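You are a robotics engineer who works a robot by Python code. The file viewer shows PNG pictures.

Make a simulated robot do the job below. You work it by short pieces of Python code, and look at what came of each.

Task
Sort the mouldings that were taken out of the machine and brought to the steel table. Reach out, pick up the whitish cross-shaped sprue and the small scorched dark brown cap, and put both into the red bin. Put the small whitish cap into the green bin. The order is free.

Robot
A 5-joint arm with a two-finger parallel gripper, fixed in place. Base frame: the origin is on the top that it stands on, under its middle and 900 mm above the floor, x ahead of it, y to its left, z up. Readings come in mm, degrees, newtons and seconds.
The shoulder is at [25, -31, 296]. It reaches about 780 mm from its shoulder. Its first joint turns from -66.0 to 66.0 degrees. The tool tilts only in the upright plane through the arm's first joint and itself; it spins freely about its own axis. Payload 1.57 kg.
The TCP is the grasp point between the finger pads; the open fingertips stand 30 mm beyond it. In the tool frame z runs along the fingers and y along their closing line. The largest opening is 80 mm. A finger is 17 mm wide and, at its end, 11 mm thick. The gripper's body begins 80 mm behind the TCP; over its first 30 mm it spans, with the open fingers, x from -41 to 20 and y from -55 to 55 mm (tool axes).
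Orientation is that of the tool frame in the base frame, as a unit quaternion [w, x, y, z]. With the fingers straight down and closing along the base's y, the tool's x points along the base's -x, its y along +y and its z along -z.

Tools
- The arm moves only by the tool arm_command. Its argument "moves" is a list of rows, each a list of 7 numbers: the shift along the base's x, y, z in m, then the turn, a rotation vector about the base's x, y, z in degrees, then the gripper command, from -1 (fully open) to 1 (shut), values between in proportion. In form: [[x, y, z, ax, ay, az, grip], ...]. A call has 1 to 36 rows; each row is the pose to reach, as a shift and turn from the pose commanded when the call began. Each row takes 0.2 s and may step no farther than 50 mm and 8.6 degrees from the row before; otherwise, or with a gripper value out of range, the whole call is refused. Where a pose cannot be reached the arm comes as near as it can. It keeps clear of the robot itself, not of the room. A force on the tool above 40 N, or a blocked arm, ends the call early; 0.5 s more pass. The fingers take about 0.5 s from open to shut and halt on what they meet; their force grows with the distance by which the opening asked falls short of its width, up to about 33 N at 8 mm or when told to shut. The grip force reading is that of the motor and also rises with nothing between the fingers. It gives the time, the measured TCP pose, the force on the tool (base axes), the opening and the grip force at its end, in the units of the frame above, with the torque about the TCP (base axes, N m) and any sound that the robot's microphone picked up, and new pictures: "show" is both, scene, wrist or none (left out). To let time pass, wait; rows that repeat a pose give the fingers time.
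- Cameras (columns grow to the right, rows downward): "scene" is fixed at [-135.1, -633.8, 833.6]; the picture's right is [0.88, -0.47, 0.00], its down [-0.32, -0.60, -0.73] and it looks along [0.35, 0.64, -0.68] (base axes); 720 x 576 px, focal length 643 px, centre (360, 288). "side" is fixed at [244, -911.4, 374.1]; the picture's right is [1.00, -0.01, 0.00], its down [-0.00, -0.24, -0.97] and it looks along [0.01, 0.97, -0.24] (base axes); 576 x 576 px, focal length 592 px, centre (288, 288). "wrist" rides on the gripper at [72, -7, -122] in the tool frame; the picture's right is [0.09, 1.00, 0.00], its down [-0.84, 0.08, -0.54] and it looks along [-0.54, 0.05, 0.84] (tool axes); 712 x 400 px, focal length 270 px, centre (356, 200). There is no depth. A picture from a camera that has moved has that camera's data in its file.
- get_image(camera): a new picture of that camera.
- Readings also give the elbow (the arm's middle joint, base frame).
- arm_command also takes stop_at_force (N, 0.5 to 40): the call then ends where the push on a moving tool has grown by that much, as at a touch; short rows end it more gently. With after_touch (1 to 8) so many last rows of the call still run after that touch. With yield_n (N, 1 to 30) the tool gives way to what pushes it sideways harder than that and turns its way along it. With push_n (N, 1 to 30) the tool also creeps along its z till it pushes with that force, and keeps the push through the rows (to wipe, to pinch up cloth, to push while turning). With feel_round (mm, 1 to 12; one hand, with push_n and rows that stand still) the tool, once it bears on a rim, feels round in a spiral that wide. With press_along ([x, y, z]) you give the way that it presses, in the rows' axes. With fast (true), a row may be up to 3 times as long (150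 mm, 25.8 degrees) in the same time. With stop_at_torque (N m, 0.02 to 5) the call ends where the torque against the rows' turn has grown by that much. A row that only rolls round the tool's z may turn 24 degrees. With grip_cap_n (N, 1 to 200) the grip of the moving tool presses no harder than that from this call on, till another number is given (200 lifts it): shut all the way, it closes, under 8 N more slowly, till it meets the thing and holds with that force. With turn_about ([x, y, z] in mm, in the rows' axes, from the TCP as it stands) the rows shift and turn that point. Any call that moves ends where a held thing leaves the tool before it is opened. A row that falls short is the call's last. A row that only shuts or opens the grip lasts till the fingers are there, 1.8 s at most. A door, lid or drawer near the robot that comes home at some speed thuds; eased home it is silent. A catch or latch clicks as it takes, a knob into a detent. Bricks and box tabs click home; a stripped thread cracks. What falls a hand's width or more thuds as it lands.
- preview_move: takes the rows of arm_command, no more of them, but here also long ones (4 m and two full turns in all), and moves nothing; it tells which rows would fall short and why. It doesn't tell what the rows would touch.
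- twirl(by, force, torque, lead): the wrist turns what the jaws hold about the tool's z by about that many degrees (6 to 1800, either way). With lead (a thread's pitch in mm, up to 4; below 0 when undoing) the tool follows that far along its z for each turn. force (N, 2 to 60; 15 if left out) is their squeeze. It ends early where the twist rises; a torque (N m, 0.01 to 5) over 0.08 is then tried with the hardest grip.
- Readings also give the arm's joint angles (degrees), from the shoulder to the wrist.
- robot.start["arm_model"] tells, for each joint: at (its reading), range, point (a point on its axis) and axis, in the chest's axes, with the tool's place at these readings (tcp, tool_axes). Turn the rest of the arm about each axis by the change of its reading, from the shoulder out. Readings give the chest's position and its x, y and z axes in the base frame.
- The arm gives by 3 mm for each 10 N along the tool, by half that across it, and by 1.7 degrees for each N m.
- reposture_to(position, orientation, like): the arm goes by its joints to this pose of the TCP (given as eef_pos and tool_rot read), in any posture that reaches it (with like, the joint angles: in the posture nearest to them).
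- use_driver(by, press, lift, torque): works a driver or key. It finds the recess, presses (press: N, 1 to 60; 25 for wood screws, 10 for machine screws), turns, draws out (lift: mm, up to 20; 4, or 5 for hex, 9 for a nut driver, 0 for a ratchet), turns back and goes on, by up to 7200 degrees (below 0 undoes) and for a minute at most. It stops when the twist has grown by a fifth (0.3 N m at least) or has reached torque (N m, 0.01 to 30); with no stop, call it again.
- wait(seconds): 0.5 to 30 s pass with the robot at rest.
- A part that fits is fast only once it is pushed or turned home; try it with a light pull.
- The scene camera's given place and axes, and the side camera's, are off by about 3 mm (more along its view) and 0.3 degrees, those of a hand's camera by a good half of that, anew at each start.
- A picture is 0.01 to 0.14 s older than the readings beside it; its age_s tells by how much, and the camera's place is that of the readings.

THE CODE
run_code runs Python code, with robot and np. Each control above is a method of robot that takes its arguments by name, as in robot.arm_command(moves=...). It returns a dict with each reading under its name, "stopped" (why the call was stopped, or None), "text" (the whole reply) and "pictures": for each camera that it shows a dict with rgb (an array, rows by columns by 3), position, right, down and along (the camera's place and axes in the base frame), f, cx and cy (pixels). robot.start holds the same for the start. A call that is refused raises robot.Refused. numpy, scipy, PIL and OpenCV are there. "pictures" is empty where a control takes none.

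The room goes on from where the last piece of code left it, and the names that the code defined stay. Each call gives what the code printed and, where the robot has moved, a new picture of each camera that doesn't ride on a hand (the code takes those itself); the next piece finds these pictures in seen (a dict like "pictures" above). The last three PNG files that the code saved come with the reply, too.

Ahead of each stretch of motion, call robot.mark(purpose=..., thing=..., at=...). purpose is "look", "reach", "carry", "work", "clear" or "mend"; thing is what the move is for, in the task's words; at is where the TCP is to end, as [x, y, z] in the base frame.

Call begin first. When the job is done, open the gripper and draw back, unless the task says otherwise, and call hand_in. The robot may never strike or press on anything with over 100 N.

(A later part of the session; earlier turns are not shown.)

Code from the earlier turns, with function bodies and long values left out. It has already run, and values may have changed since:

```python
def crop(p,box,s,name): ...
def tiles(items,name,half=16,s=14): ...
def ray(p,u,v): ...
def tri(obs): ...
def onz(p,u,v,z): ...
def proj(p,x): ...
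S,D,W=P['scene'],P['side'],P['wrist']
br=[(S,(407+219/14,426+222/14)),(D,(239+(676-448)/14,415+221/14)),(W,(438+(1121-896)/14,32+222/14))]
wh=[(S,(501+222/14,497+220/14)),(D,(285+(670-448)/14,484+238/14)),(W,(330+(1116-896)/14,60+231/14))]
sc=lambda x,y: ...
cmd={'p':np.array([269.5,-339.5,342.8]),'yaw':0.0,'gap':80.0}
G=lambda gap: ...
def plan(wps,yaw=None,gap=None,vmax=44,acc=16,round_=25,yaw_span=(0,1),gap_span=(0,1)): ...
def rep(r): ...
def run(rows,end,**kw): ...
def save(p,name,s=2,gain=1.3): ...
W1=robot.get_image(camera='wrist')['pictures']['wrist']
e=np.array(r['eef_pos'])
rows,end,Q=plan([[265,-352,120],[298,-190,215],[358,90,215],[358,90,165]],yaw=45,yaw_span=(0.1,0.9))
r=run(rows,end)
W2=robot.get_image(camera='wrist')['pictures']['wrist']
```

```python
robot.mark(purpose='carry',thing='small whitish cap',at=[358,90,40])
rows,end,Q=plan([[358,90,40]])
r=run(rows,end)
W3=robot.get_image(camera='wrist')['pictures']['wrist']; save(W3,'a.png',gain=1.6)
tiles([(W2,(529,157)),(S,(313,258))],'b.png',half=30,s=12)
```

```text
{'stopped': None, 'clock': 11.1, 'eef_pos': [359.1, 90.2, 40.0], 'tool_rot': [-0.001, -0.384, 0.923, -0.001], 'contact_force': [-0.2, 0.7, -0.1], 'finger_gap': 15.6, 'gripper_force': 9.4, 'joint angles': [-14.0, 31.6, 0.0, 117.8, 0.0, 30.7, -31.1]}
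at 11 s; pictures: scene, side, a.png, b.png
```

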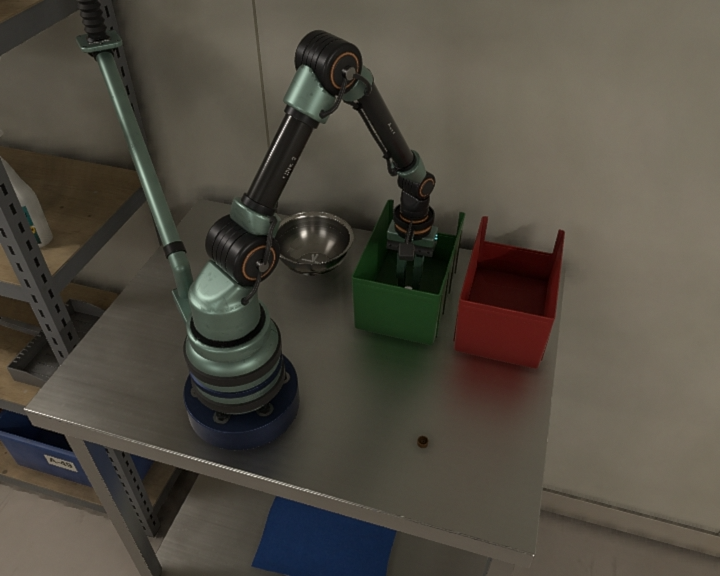

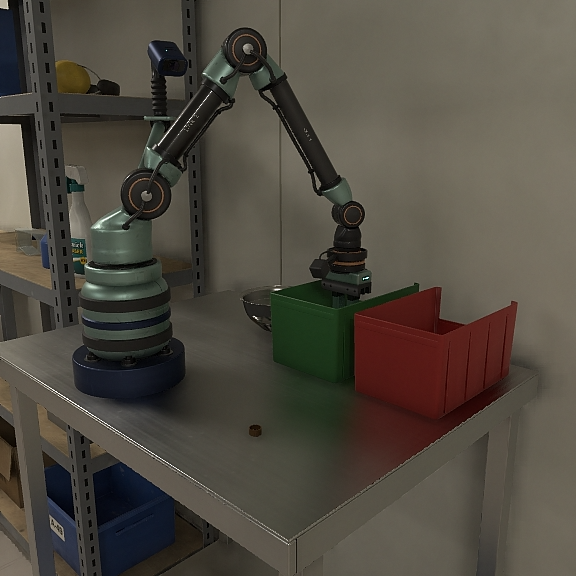

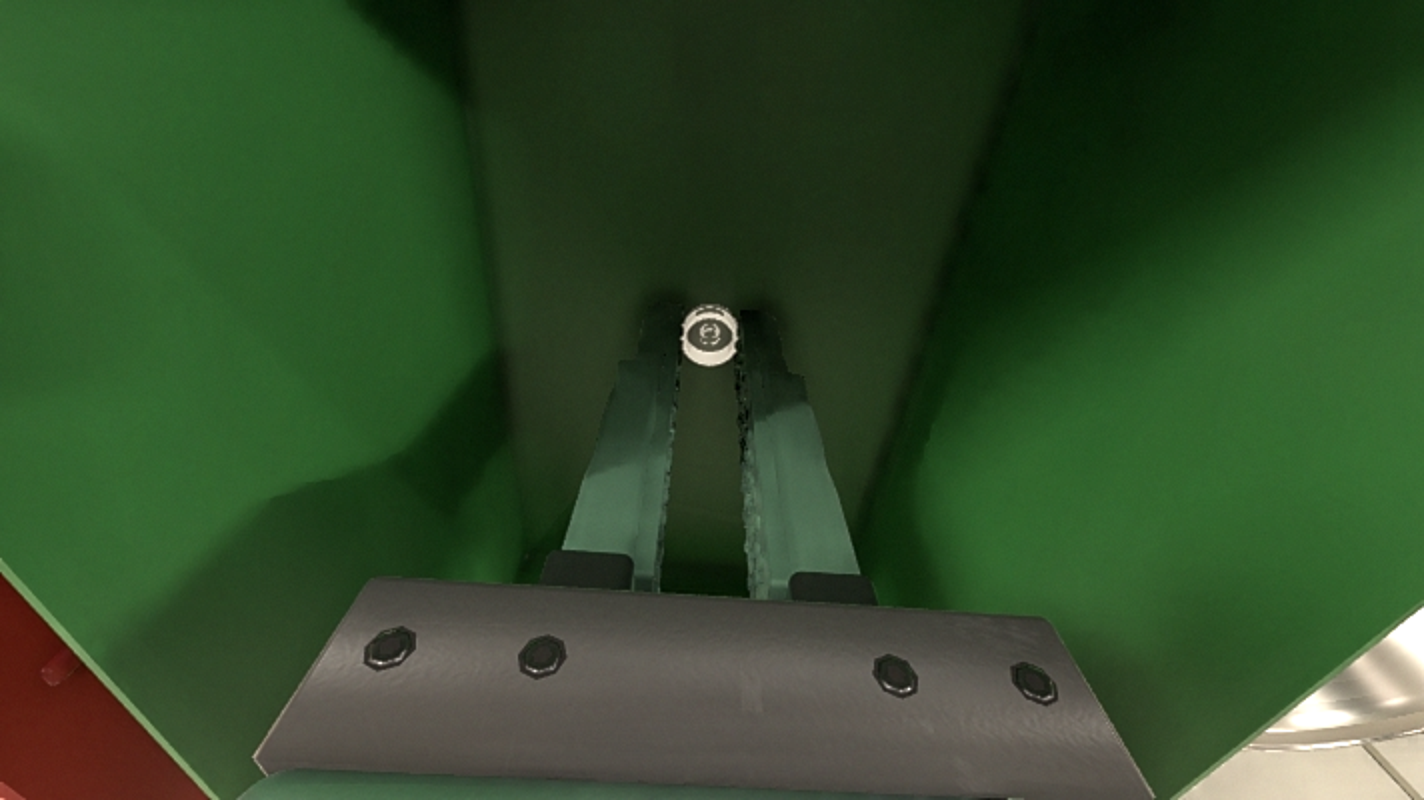

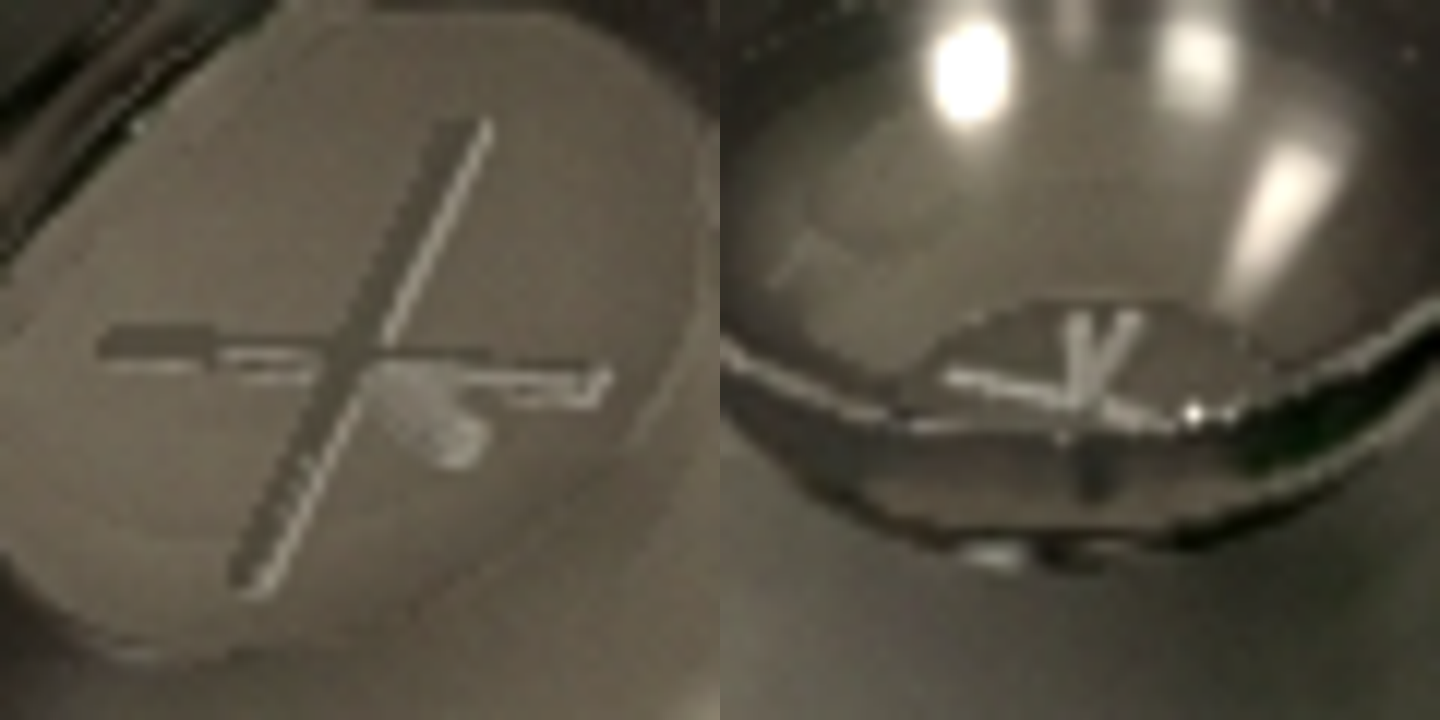

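```python
w2=lambda x,y:(499+x/12,127+y/12); s2=lambda x,y:(283+(x-720)/12,228+y/12)
for z in (3,6):
  print(z,[onz(W2,*w2(*q),z) for q in [(355,365),(100,350),(605,385),(465,118),(248,592)]])
print(tri([(W2,w2(355,365)),(S,s2(1082,402))]),tri([(W2,w2(462,443)),(S,s2(1078,318))]))
c=onz(W2,*w2(355,365),4)
for h in (18,22,26,30): print(h,(proj(W2,[c[0],c[1],h])-[499,127])*12)
# bowl rim from wrist
rim=[(1333,280),(1215,188),(953,395),(1070,498),(1260,420),(1080,230),(985,300),(1300,215)]
for z in (50,55,60,65):
    pts=np.array([onz(W2,x/2,y/2,z) for x,y in rim])[:,:2]
    A=np.c_[2*pts,np.ones(len(pts))];s=np.linalg.lstsq(A,(pts**2).sum(1),rcond=None)[0]
    print(z,s[:2].round(1),np.sqrt(s[2]+s[0]**2+s[1]**2).round(1))
pts=np.array([onz(W2,*w2(*q),2) for q in [(470,8),(690,100),(715,260),(630,440),(400,610),(150,660),(5,580)]])[:,:2]
A=np.c_[2*pts,np.ones(len(pts))];s=np.linalg.lstsq(A,(pts**2).sum(1),rcond=None)[0]
print('flat',s[:2].round(1),np.sqrt(s[2]+s[0]**2+s[1]**2).round(1))
```

```text
3 [array([240.9, 255.3,   3. ]), array([259. , 238.4,   3. ]), array([223.3, 272.6,   3. ]), array([224.3, 237.7,   3. ]), array([258.1, 272.6,   3. ])]
6 [array([241.7, 253. ,   6. ]), array([259.5, 236.3,   6. ]), array([224.3, 270.1,   6. ]), array([225.2, 235.5,   6. ]), array([258.7, 270.1,   6. ])]
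(array([240.3, 257.1,   3.4]), [1.7, 1.7]) (array([240.3, 256.6,  21.7]), [1.8, 1.8])
18 [437.64034618 428.49569249]
22 [462.54786717 447.40037525]
26 [488.03772918 466.74705189]
30 [514.13059658 486.55140659]
50 [236.3 271.6] 87.8
55 [237.9 266.6] 86.0
60 [239.4 261.6] 84.1
65 [241.1 256.6] 82.3
flat [242.  252.9] 33.8
at 11 s; pictures: none, as the robot has not moved
```

```python
robot.mark(purpose='clear',thing='small whitish cap',at=[358,90,40])
r=run([[0,0,0,0,0,0,G(32)]],{'gap':32.0})
rows,end,Q=plan([[358,90,200],[240.5,254,200],[240.5,254,85]],gap=26,gap_span=(0.4,0.9))
print(Q.round(0)); print(robot.preview_move(moves=rows)['text'])
if r['stopped'] is None and r['finger_gap']>25:
    robot.mark(purpose='reach',thing='whitish cross-shaped sprue',at=[240.5,254,39])
    r=run(rows,end)
    W4=robot.get_image(camera='wrist')['pictures']['wrist']; save(W4,'a.png',gain=1.3)
    crop(W4,(280,85,430,195),8,'c.png')
```

```text
{'stopped': None, 'clock': 11.6, 'eef_pos': [359.1, 90.2, 39.8], 'tool_rot': [-0.001, -0.384, 0.923, -0.001], 'contact_force': [0.2, 0.9, -0.5], 'finger_gap': 31.4, 'gripper_force': 0.1, 'joint angles': [-14.0, 31.6, 0.0, 117.8, 0.0, 30.7, -31.1]}
[[358.  90.  49.]
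 [358.  90.  72.]
 [358.  90. 110.]
 [358.  90. 151.]
 [353.  97. 189.]
 [331. 128. 200.]
 [307. 161. 200.]
 [284. 194. 200.]
 [260. 226. 199.]
 [242. 251. 178.]
 [241. 254. 138.]
 [241. 254. 108.]
 [240. 254.  91.]
 [240. 254.  85.]]
every row is in reach
{'stopped': None, 'clock': 14.9, 'eef_pos': [239.4, 255.5, 87.5], 'tool_rot': [-0.001, -0.384, 0.923, 0.0], 'contact_force': [0.3, 0.3, -0.2], 'finger_gap': 25.6, 'gripper_force': 0.0, 'joint angles': [-46.8, 20.0, 0.0, 123.4, 0.0, 36.6, 1.7]}
at 15 s; pictures: scene, side, a.png, c.png
```

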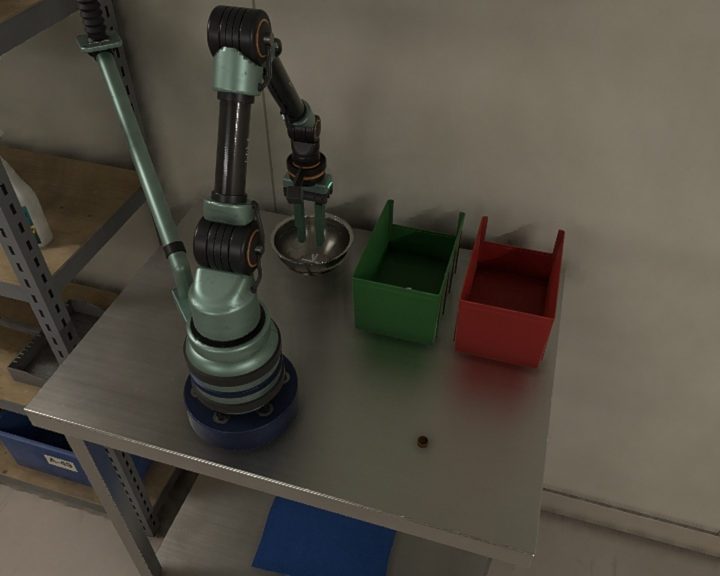

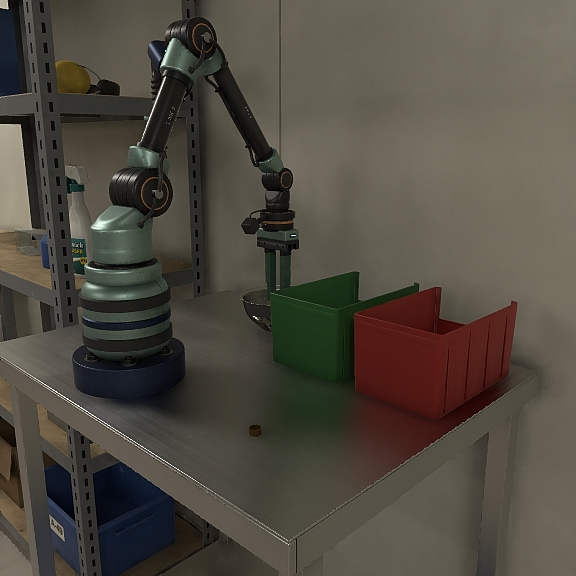

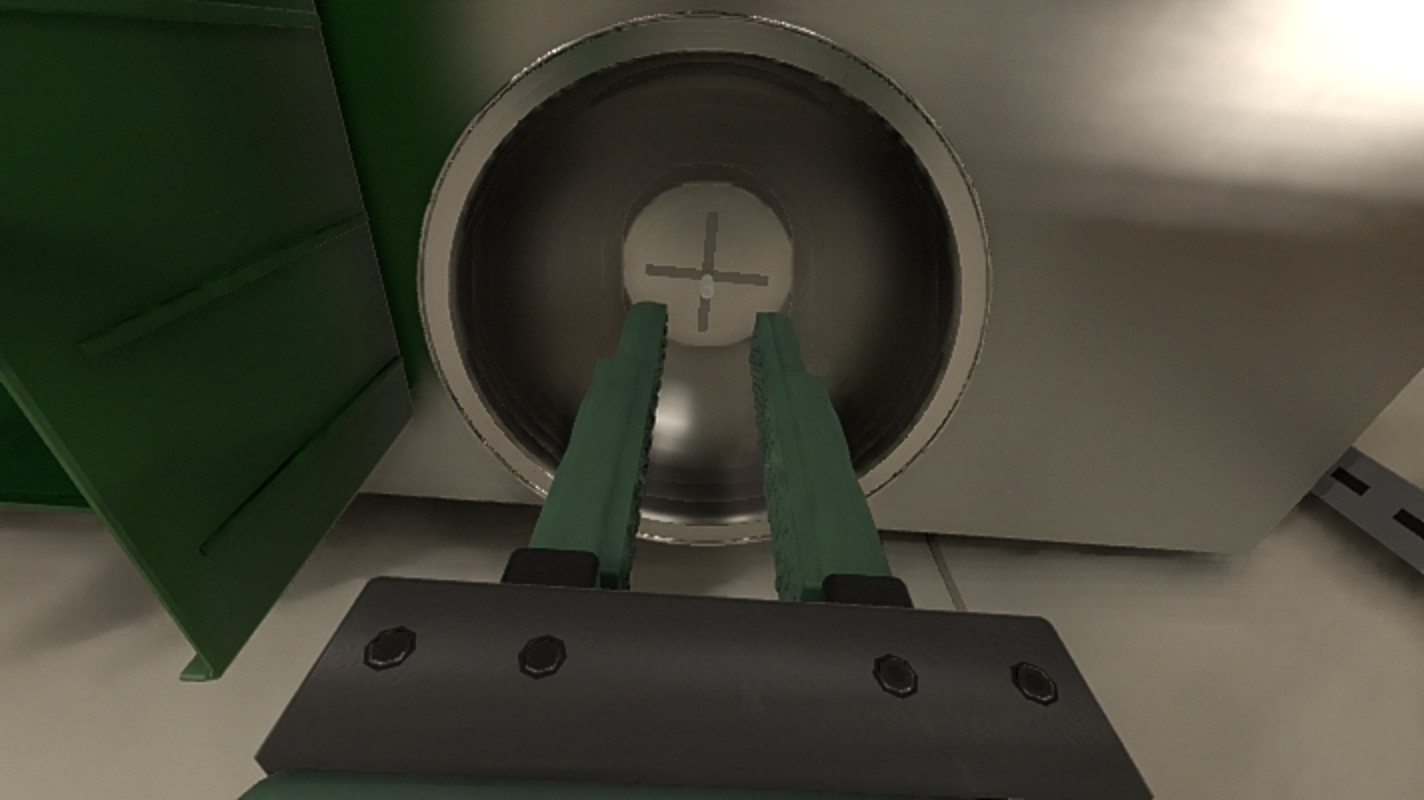

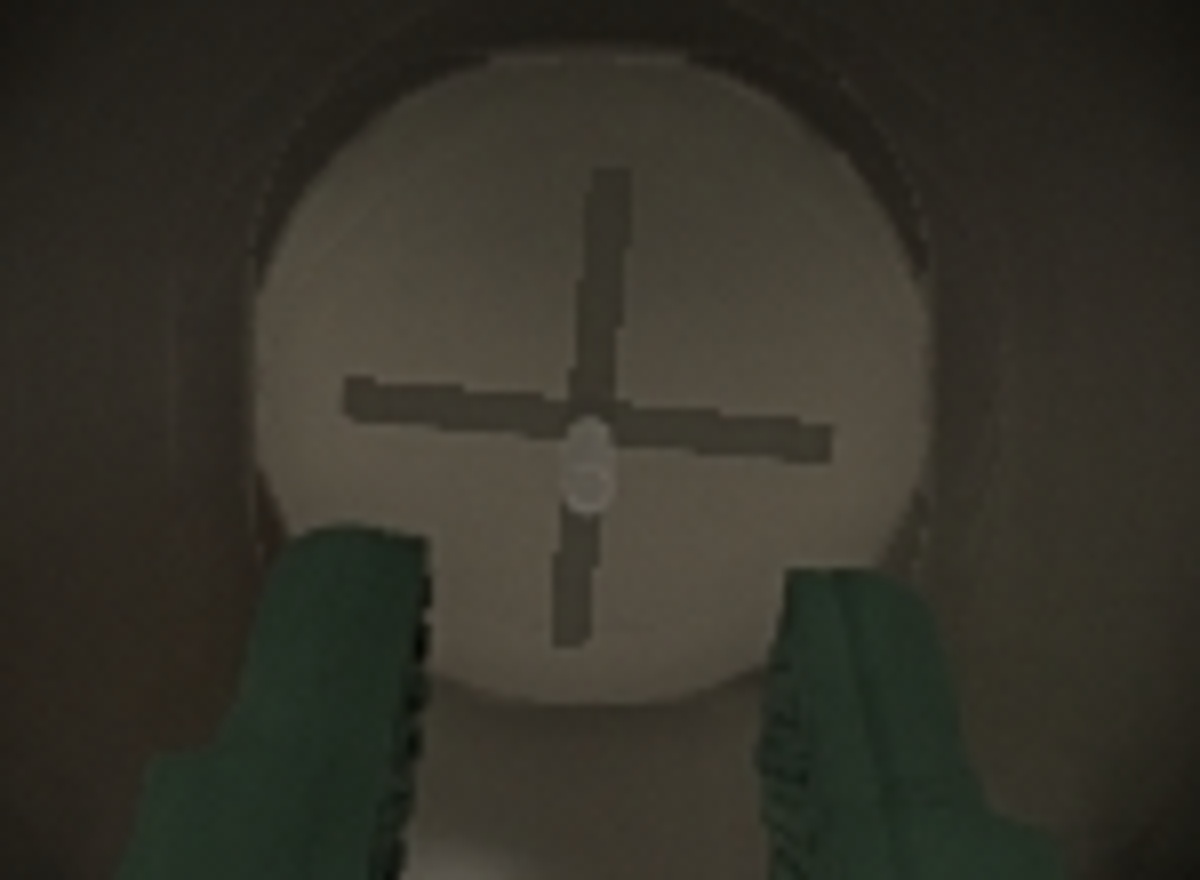

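```python
w4=lambda x,y:(280+x/8,85+y/8)
for a,b in [((355,365),(590,420)),((100,350),(345,398)),((605,385),(832,444)),((465,118),(612,168)),((248,592),(570,647)),((462,443),(588,489))]:
    print(tri([(W2,w2(*a)),(W4,w4(*b))]))
# where the held cap was seen in tool terms (camera bias)
print(onz(W3,355,334.5/2,40-33.6+5),'tcp 359.1 90.2')
```

```text
(array([241.1, 254.5,   4. ]), [0.1, 0.1])
(array([258.7, 238.2,   2.8]), [0.4, 0.4])
(array([224.1, 271. ,   5.1]), [0.2, 0.2])
(array([224.3, 237.6,   3.2]), [0.0, 0.0])
(array([258.3, 271.9,   4. ]), [0.0, 0.0])
(array([241.1, 254.4,  21.8]), [0.1, 0.1])
[359.1  89.   11.4] tcp 359.1 90.2
at 15 s; pictures: none, as the robot has not moved
```

```python
robot.mark(purpose='reach',thing='whitish cross-shaped sprue',at=[240.6,254.2,39])
rows,end,Q=plan([[240.6,254.2,39]],gap=20)
rows.append(rows[-1][:6]+[1.0]); end['gap']=0.0
r=run(rows,end,grip_cap_n=14)
W5=robot.get_image(camera='wrist')['pictures']['wrist']
crop(W5,(280,110,430,220),8,'c.png')
```

```text
{'stopped': None, 'clock': 17.0, 'eef_pos': [240.8, 254.5, 39.9], 'tool_rot': [-0.001, -0.384, 0.923, 0.0], 'contact_force': [-0.6, 0.5, 1.2], 'finger_gap': 3.8, 'gripper_force': 17.8, 'joint angles': [-46.7, 29.0, 0.0, 122.7, 0.0, 28.3, 1.5]}
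at 17 s; pictures: scene, side, c.png
```

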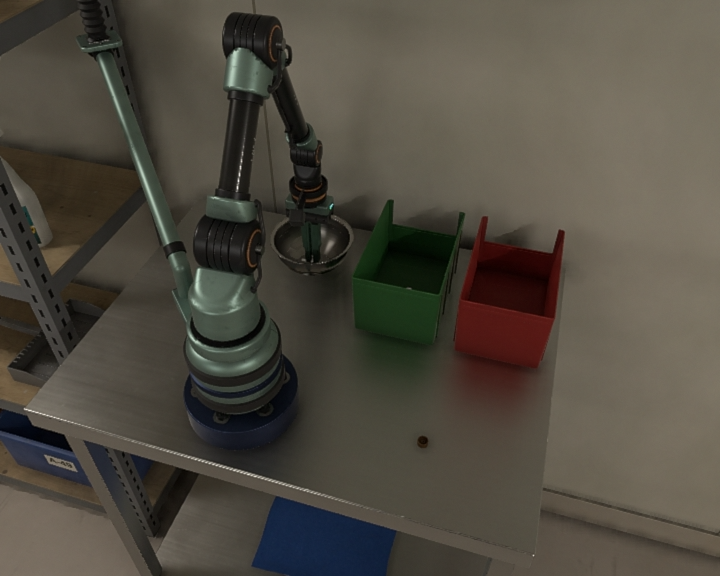

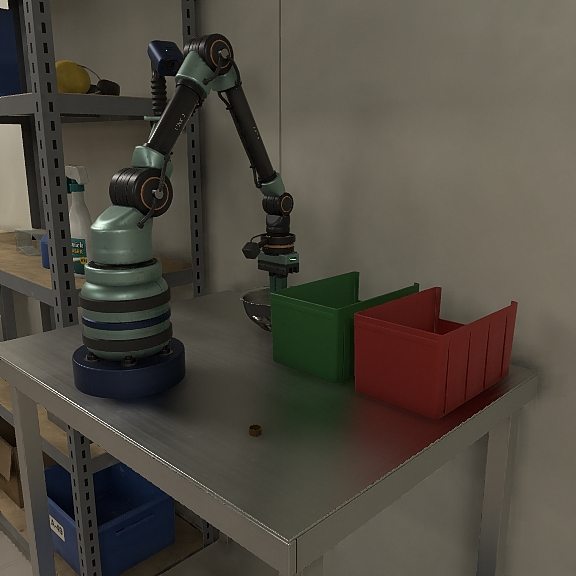

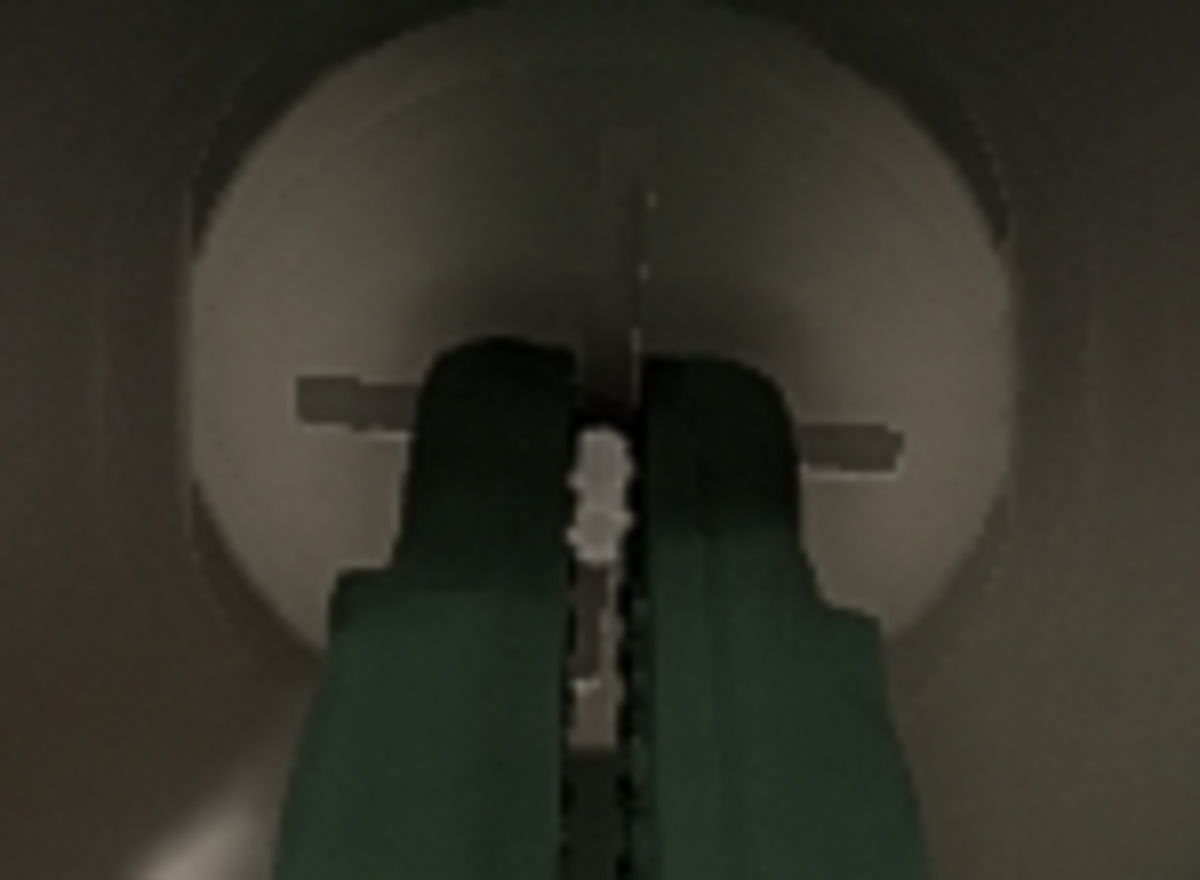

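```python
ax=np.array([np.cos(np.radians(45)),np.sin(np.radians(45))]); nx=np.array([-ax[1],ax[0]])
E={}
for n,q in dict(l1=(303,0),l2=(428,500),r1=(0,415),r2=(80,518)).items():
    x=onz(W2,q[0]/2,q[1]/2,123)[:2]; E[n]=x@nx; print(n,x,(x@ax).round(1),(x@nx).round(1))
T=np.array([503,-23.]); mid=np.mean(list(E.values())); print('target',T@ax,T@nx,'mid',mid)
rows,end,Q=plan([[240.6,254.2,205],[T[0],T[1],205],[T[0],T[1],45]])
print(Q.round(0)); pv=robot.preview_move(moves=rows)['text']; print(pv)
if abs(mid-T@nx)<5 and 'every row' in pv:
    robot.mark(purpose='carry',thing='whitish cross-shaped sprue',at=[503,-23,45])
    r=run(rows,end)
    W6=robot.get_image(camera='wrist')['pictures']['wrist']; save(W6,'a.png',gain=1.6)
```

```text
l1 [382.8 -39.1] 243.0 -298.3
l2 [501.2  78. ] 409.6 -299.2
r1 [586.6 -47.6] 381.1 -448.4
r2 [623.1  -9.5] 433.9 -447.3
target 339.4112549695428 -371.938166904124 mid -373.3347027969674
[[241. 254.  48.]
 [241. 254.  73.]
 [241. 254. 113.]
 [241. 254. 155.]
 [247. 247. 195.]
 [275. 218. 205.]
 [304. 188. 205.]
 [333. 157. 205.]
 [362. 126. 205.]
 [391.  96. 205.]
 [419.  65. 205.]
 [448.  35. 205.]
 [477.   4. 204.]
 [501. -20. 184.]
 [503. -23. 142.]
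 [503. -23. 100.]
 [503. -23.  70.]
 [503. -23.  51.]
 [503. -23.  45.]]
every row is in reach
{'stopped': None, 'clock': 21.3, 'eef_pos': [503.8, -22.5, 43.0], 'tool_rot': [-0.001, -0.384, 0.923, 0.0], 'contact_force': [0.1, -0.2, -0.1], 'finger_gap': 3.8, 'gripper_force': 13.4, 'joint angles': [2.6, 51.9, 0.0, 78.3, 0.0, 49.8, -47.7]}
at 21 s; pictures: scene, side, a.png
```

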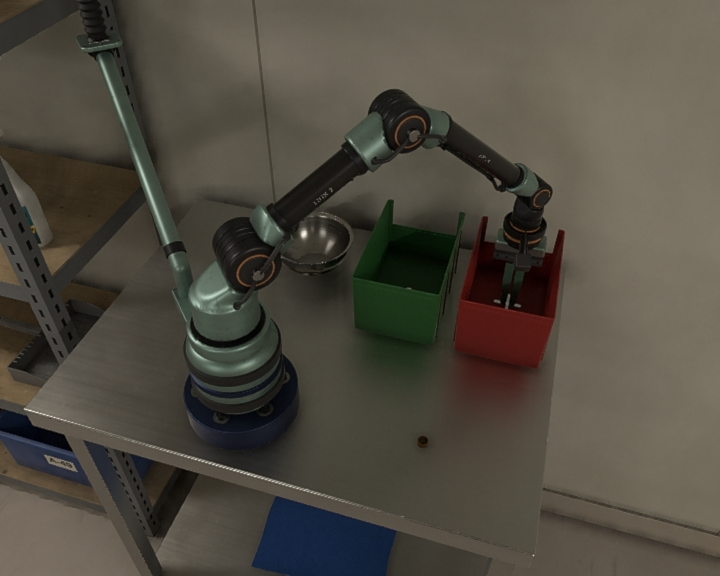

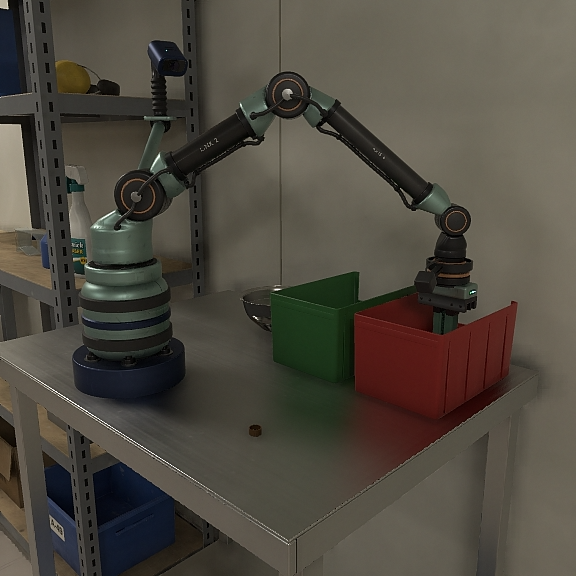

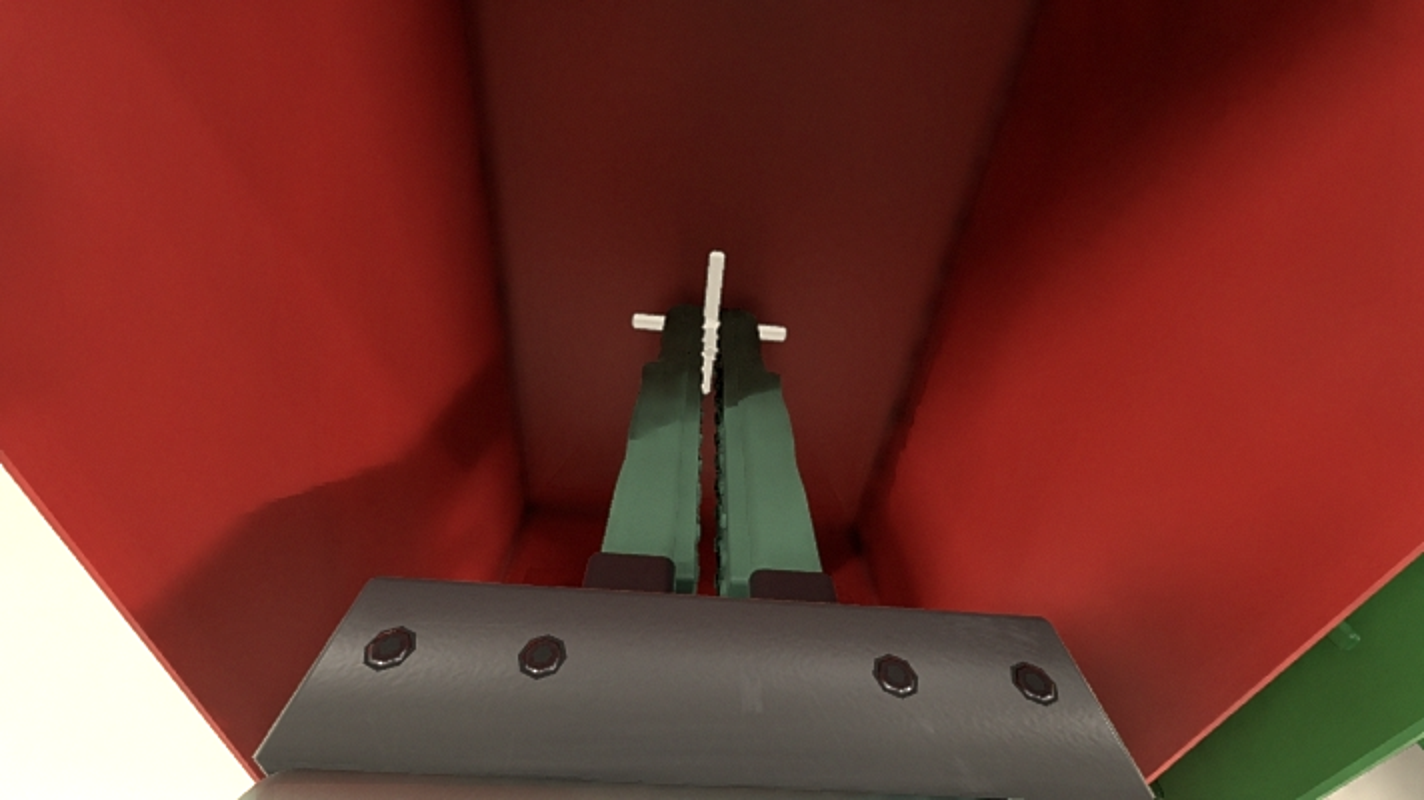

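```python
robot.mark(purpose='clear',thing='whitish cross-shaped sprue',at=[503,-23,45])
r=run([[0,0,0,0,0,0,G(24)]],{'gap':24.0})
rows,end,Q=plan([[503,-23,200],[320,-132,200],[211,-197.2,140],[211,-197.2,33]],gap=36,gap_span=(0.3,0.7))
print(Q.round(0)); pv=robot.preview_move(moves=rows)['text']; print(pv)
if r['stopped'] is None and r['finger_gap']>18 and 'every row' in pv:
    robot.mark(purpose='reach',thing='small scorched dark brown cap',at=[211,-197.2,33])
    r=run(rows,end)
    W7=robot.get_image(camera='wrist')['pictures']['wrist']
    crop(W7,(280,110,430,220),8,'c.png')
```

```text
{'stopped': None, 'clock': 21.8, 'eef_pos': [503.8, -22.5, 42.9], 'tool_rot': [-0.001, -0.384, 0.923, 0.0], 'contact_force': [0.6, -0.2, 0.0], 'finger_gap': 23.5, 'gripper_force': 0.1, 'joint angles': [2.6, 51.9, 0.0, 78.3, 0.0, 49.8, -47.7]}
[[ 503.  -23.   54.]
 [ 503.  -23.   79.]
 [ 503.  -23.  118.]
 [ 502.  -23.  160.]
 [ 487.  -32.  195.]
 [ 452.  -54.  200.]
 [ 416.  -75.  200.]
 [ 379.  -97.  200.]
 [ 343. -118.  199.]
 [ 308. -139.  192.]
 [ 275. -159.  175.]
 [ 243. -178.  157.]
 [ 216. -194.  129.]
 [ 211. -197.   88.]
 [ 211. -197.   57.]
 [ 211. -197.   39.]
 [ 211. -197.   33.]]
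every row is in reach
{'stopped': None, 'clock': 25.7, 'eef_pos': [211.0, -197.7, 32.0], 'tool_rot': [-0.001, -0.384, 0.923, 0.0], 'contact_force': [-0.1, -0.1, 0.3], 'finger_gap': 35.4, 'gripper_force': 0.0, 'joint angles': [43.1, 23.1, 0.0, 136.9, 0.0, 20.0, -88.2]}
at 26 s; pictures: scene, side, c.png
```

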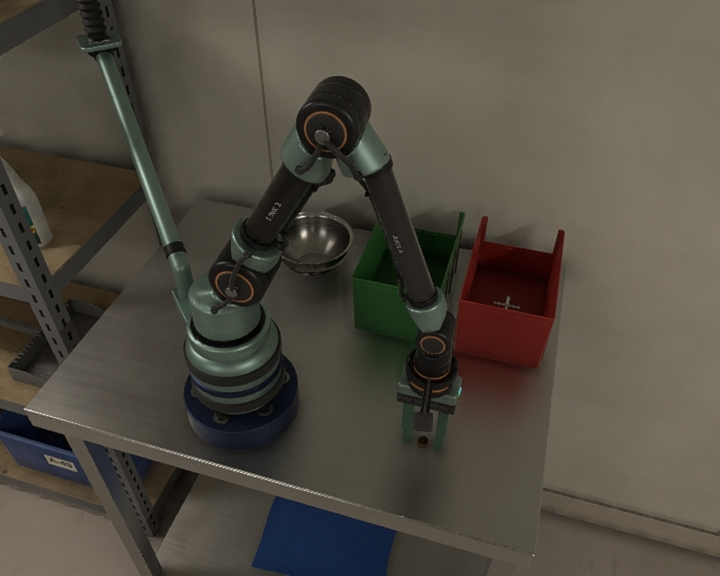

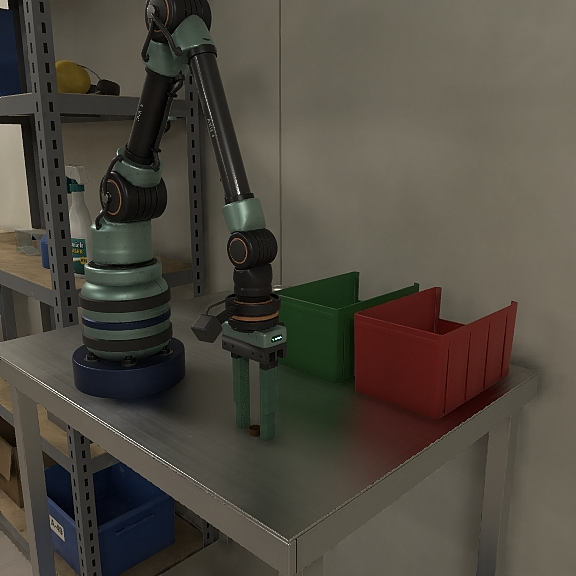

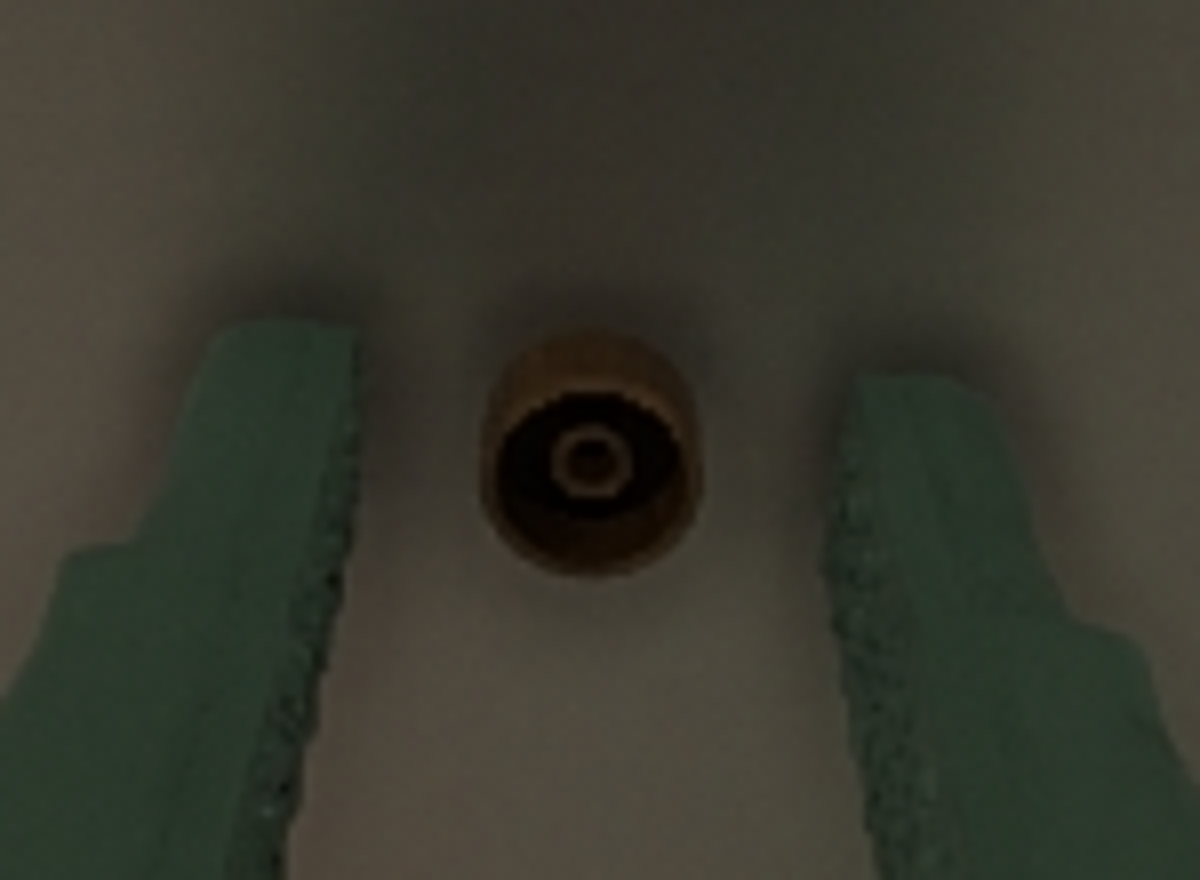

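```python
r=run([[0,0,0,0,0,0,1.0]],{'gap':0.0},grip_cap_n=12)
rows,end,Q=plan([[211,-197.2,140],[310,-143.5,200],[468,-59,200],[468,-59,39]])
print(Q.round(0)); pv=robot.preview_move(moves=rows)['text']; print(pv)
if r['stopped'] is None and 12<r['finger_gap']<19 and 'every row' in pv:
    robot.mark(purpose='carry',thing='small scorched dark brown cap',at=[468,-59,39])
    r=run(rows,end)
    W8=robot.get_image(camera='wrist')['pictures']['wrist']; save(W8,'a.png',gain=1.6)
```

```text
{'stopped': None, 'clock': 27.9, 'eef_pos': [211.0, -197.7, 31.7], 'tool_rot': [-0.001, -0.384, 0.923, 0.0], 'contact_force': [0.2, -0.3, 0.2], 'finger_gap': 15.8, 'gripper_force': 10.1, 'joint angles': [43.1, 23.2, 0.0, 136.9, 0.0, 19.9, -88.2]}
[[ 211. -197.   42.]
 [ 211. -197.   67.]
 [ 212. -197.  106.]
 [ 226. -189.  144.]
 [ 256. -173.  167.]
 [ 289. -155.  187.]
 [ 325. -136.  198.]
 [ 362. -116.  200.]
 [ 399.  -96.  200.]
 [ 436.  -76.  199.]
 [ 465.  -61.  178.]
 [ 468.  -59.  136.]
 [ 468.  -59.   94.]
 [ 468.  -59.   63.]
 [ 468.  -59.   45.]
 [ 468.  -59.   39.]]
every row is in reach
{'stopped': None, 'clock': 31.5, 'eef_pos': [467.9, -59.5, 38.1], 'tool_rot': [-0.001, -0.384, 0.923, 0.0], 'contact_force': [1.0, -1.3, 0.7], 'finger_gap': 15.8, 'gripper_force': 10.1, 'joint angles': [7.2, 47.0, 0.0, 88.9, 0.0, 44.2, -52.3]}
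at 31 s; pictures: scene, side, a.png
```

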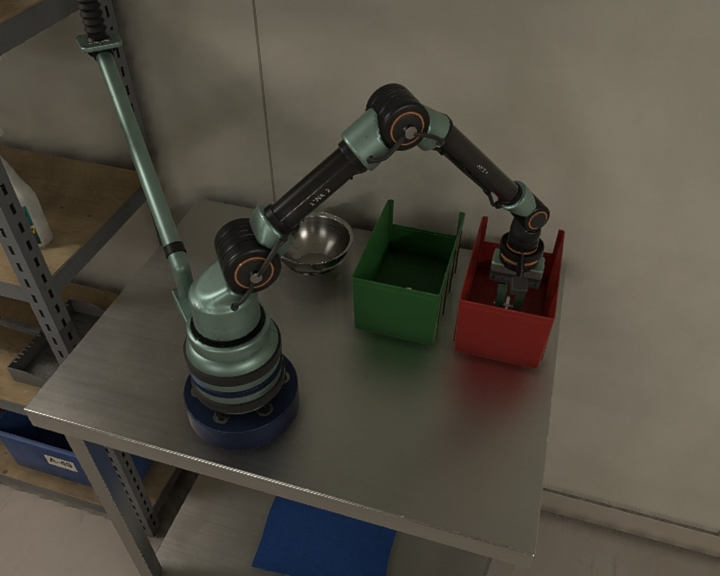

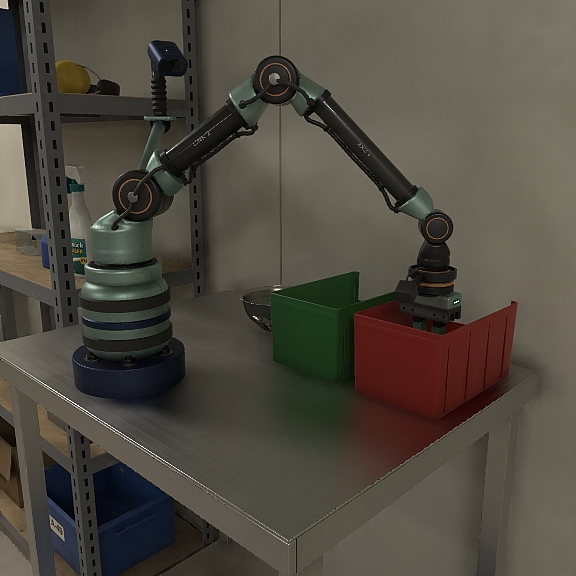

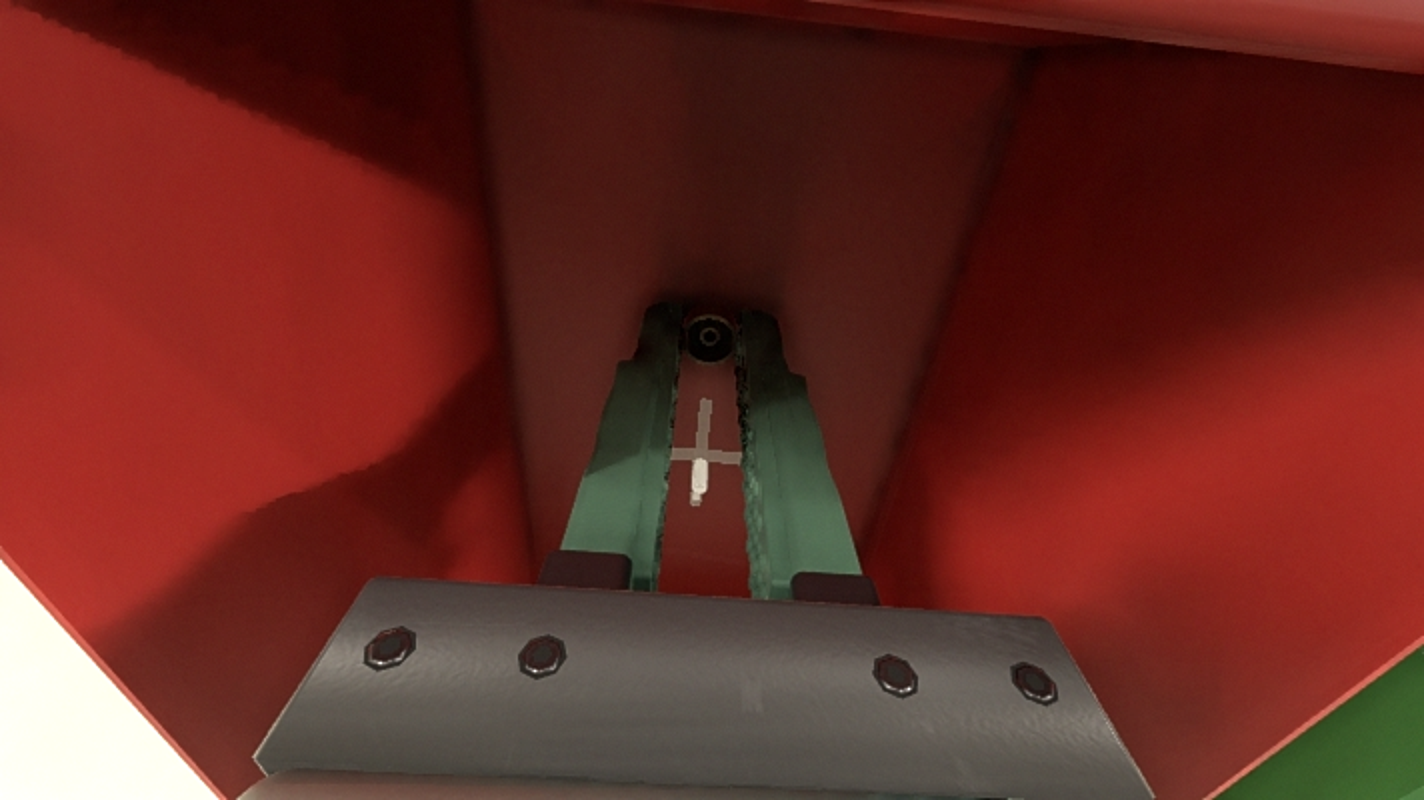

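```python
robot.mark(purpose='clear',thing='small scorched dark brown cap',at=[468,-59,260])
cmd['gap']=32.0
rows,end,Q=plan([[468,-59,260]],gap=80,gap_span=(0.3,0.9))
rows=[[0,0,0,0,0,0,G(32)]]+rows
r=run(rows,end)
W9=robot.get_image(camera='wrist')['pictures']['wrist']; save(W9,'a.png',gain=1.9)
```

```text
{'stopped': None, 'clock': 34.0, 'eef_pos': [467.3, -60.7, 260.8], 'tool_rot': [-0.001, -0.384, 0.923, 0.0], 'contact_force': [-0.3, -0.7, -0.4], 'finger_gap': 79.1, 'gripper_force': 0.2, 'joint angles': [7.2, 25.2, 0.0, 77.4, 0.0, 77.3, -52.3]}
at 34 s; pictures: scene, side, a.png
```

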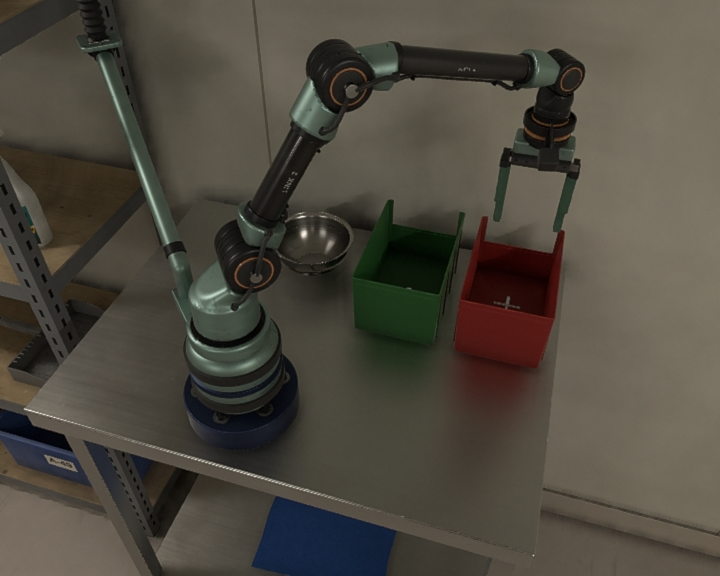

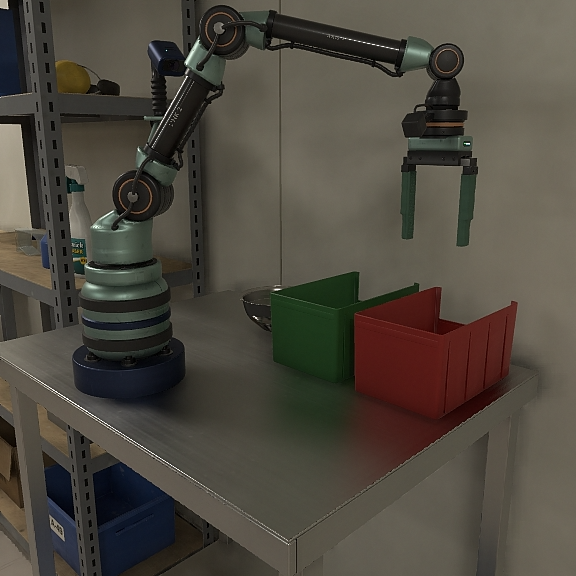

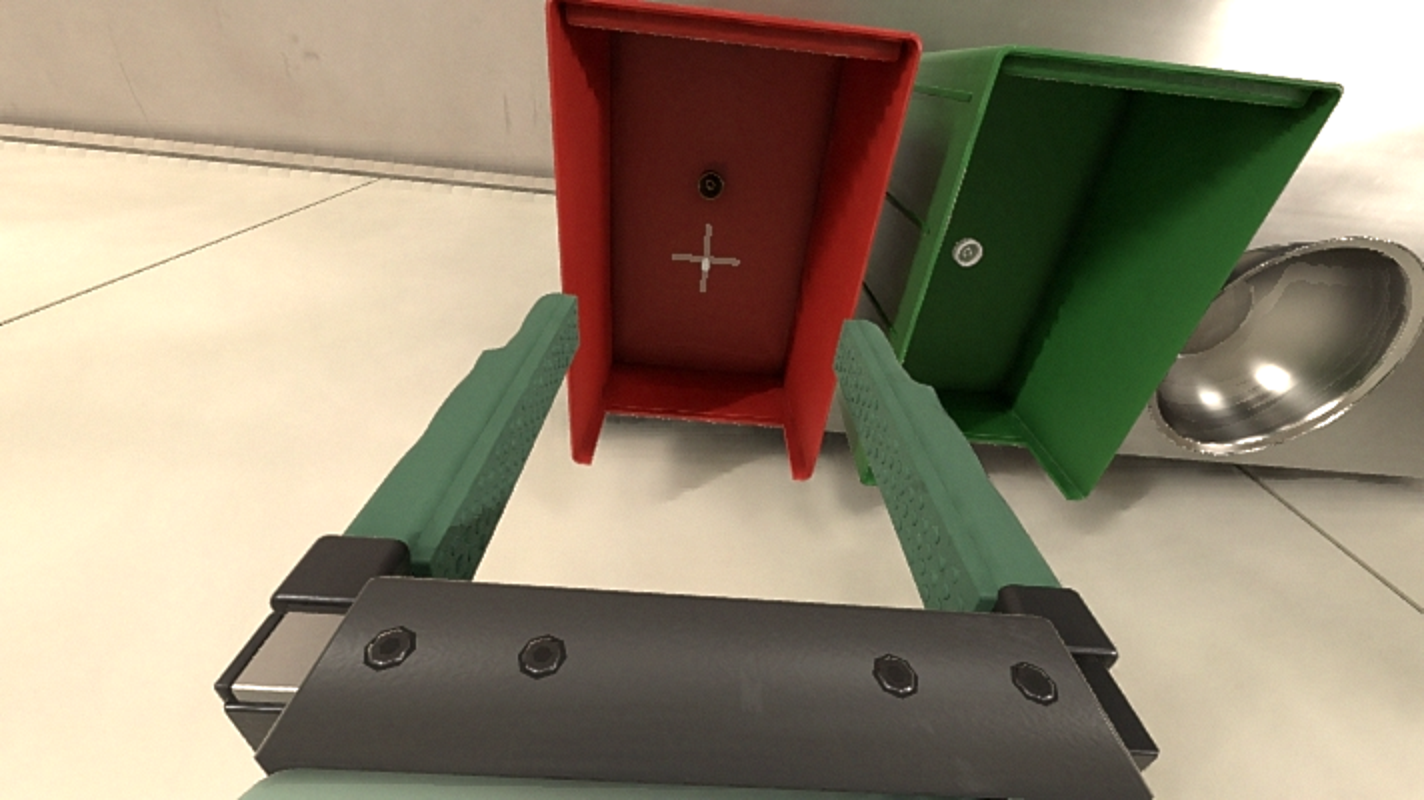

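Request:
hand_in()

```text
Handed in.
```

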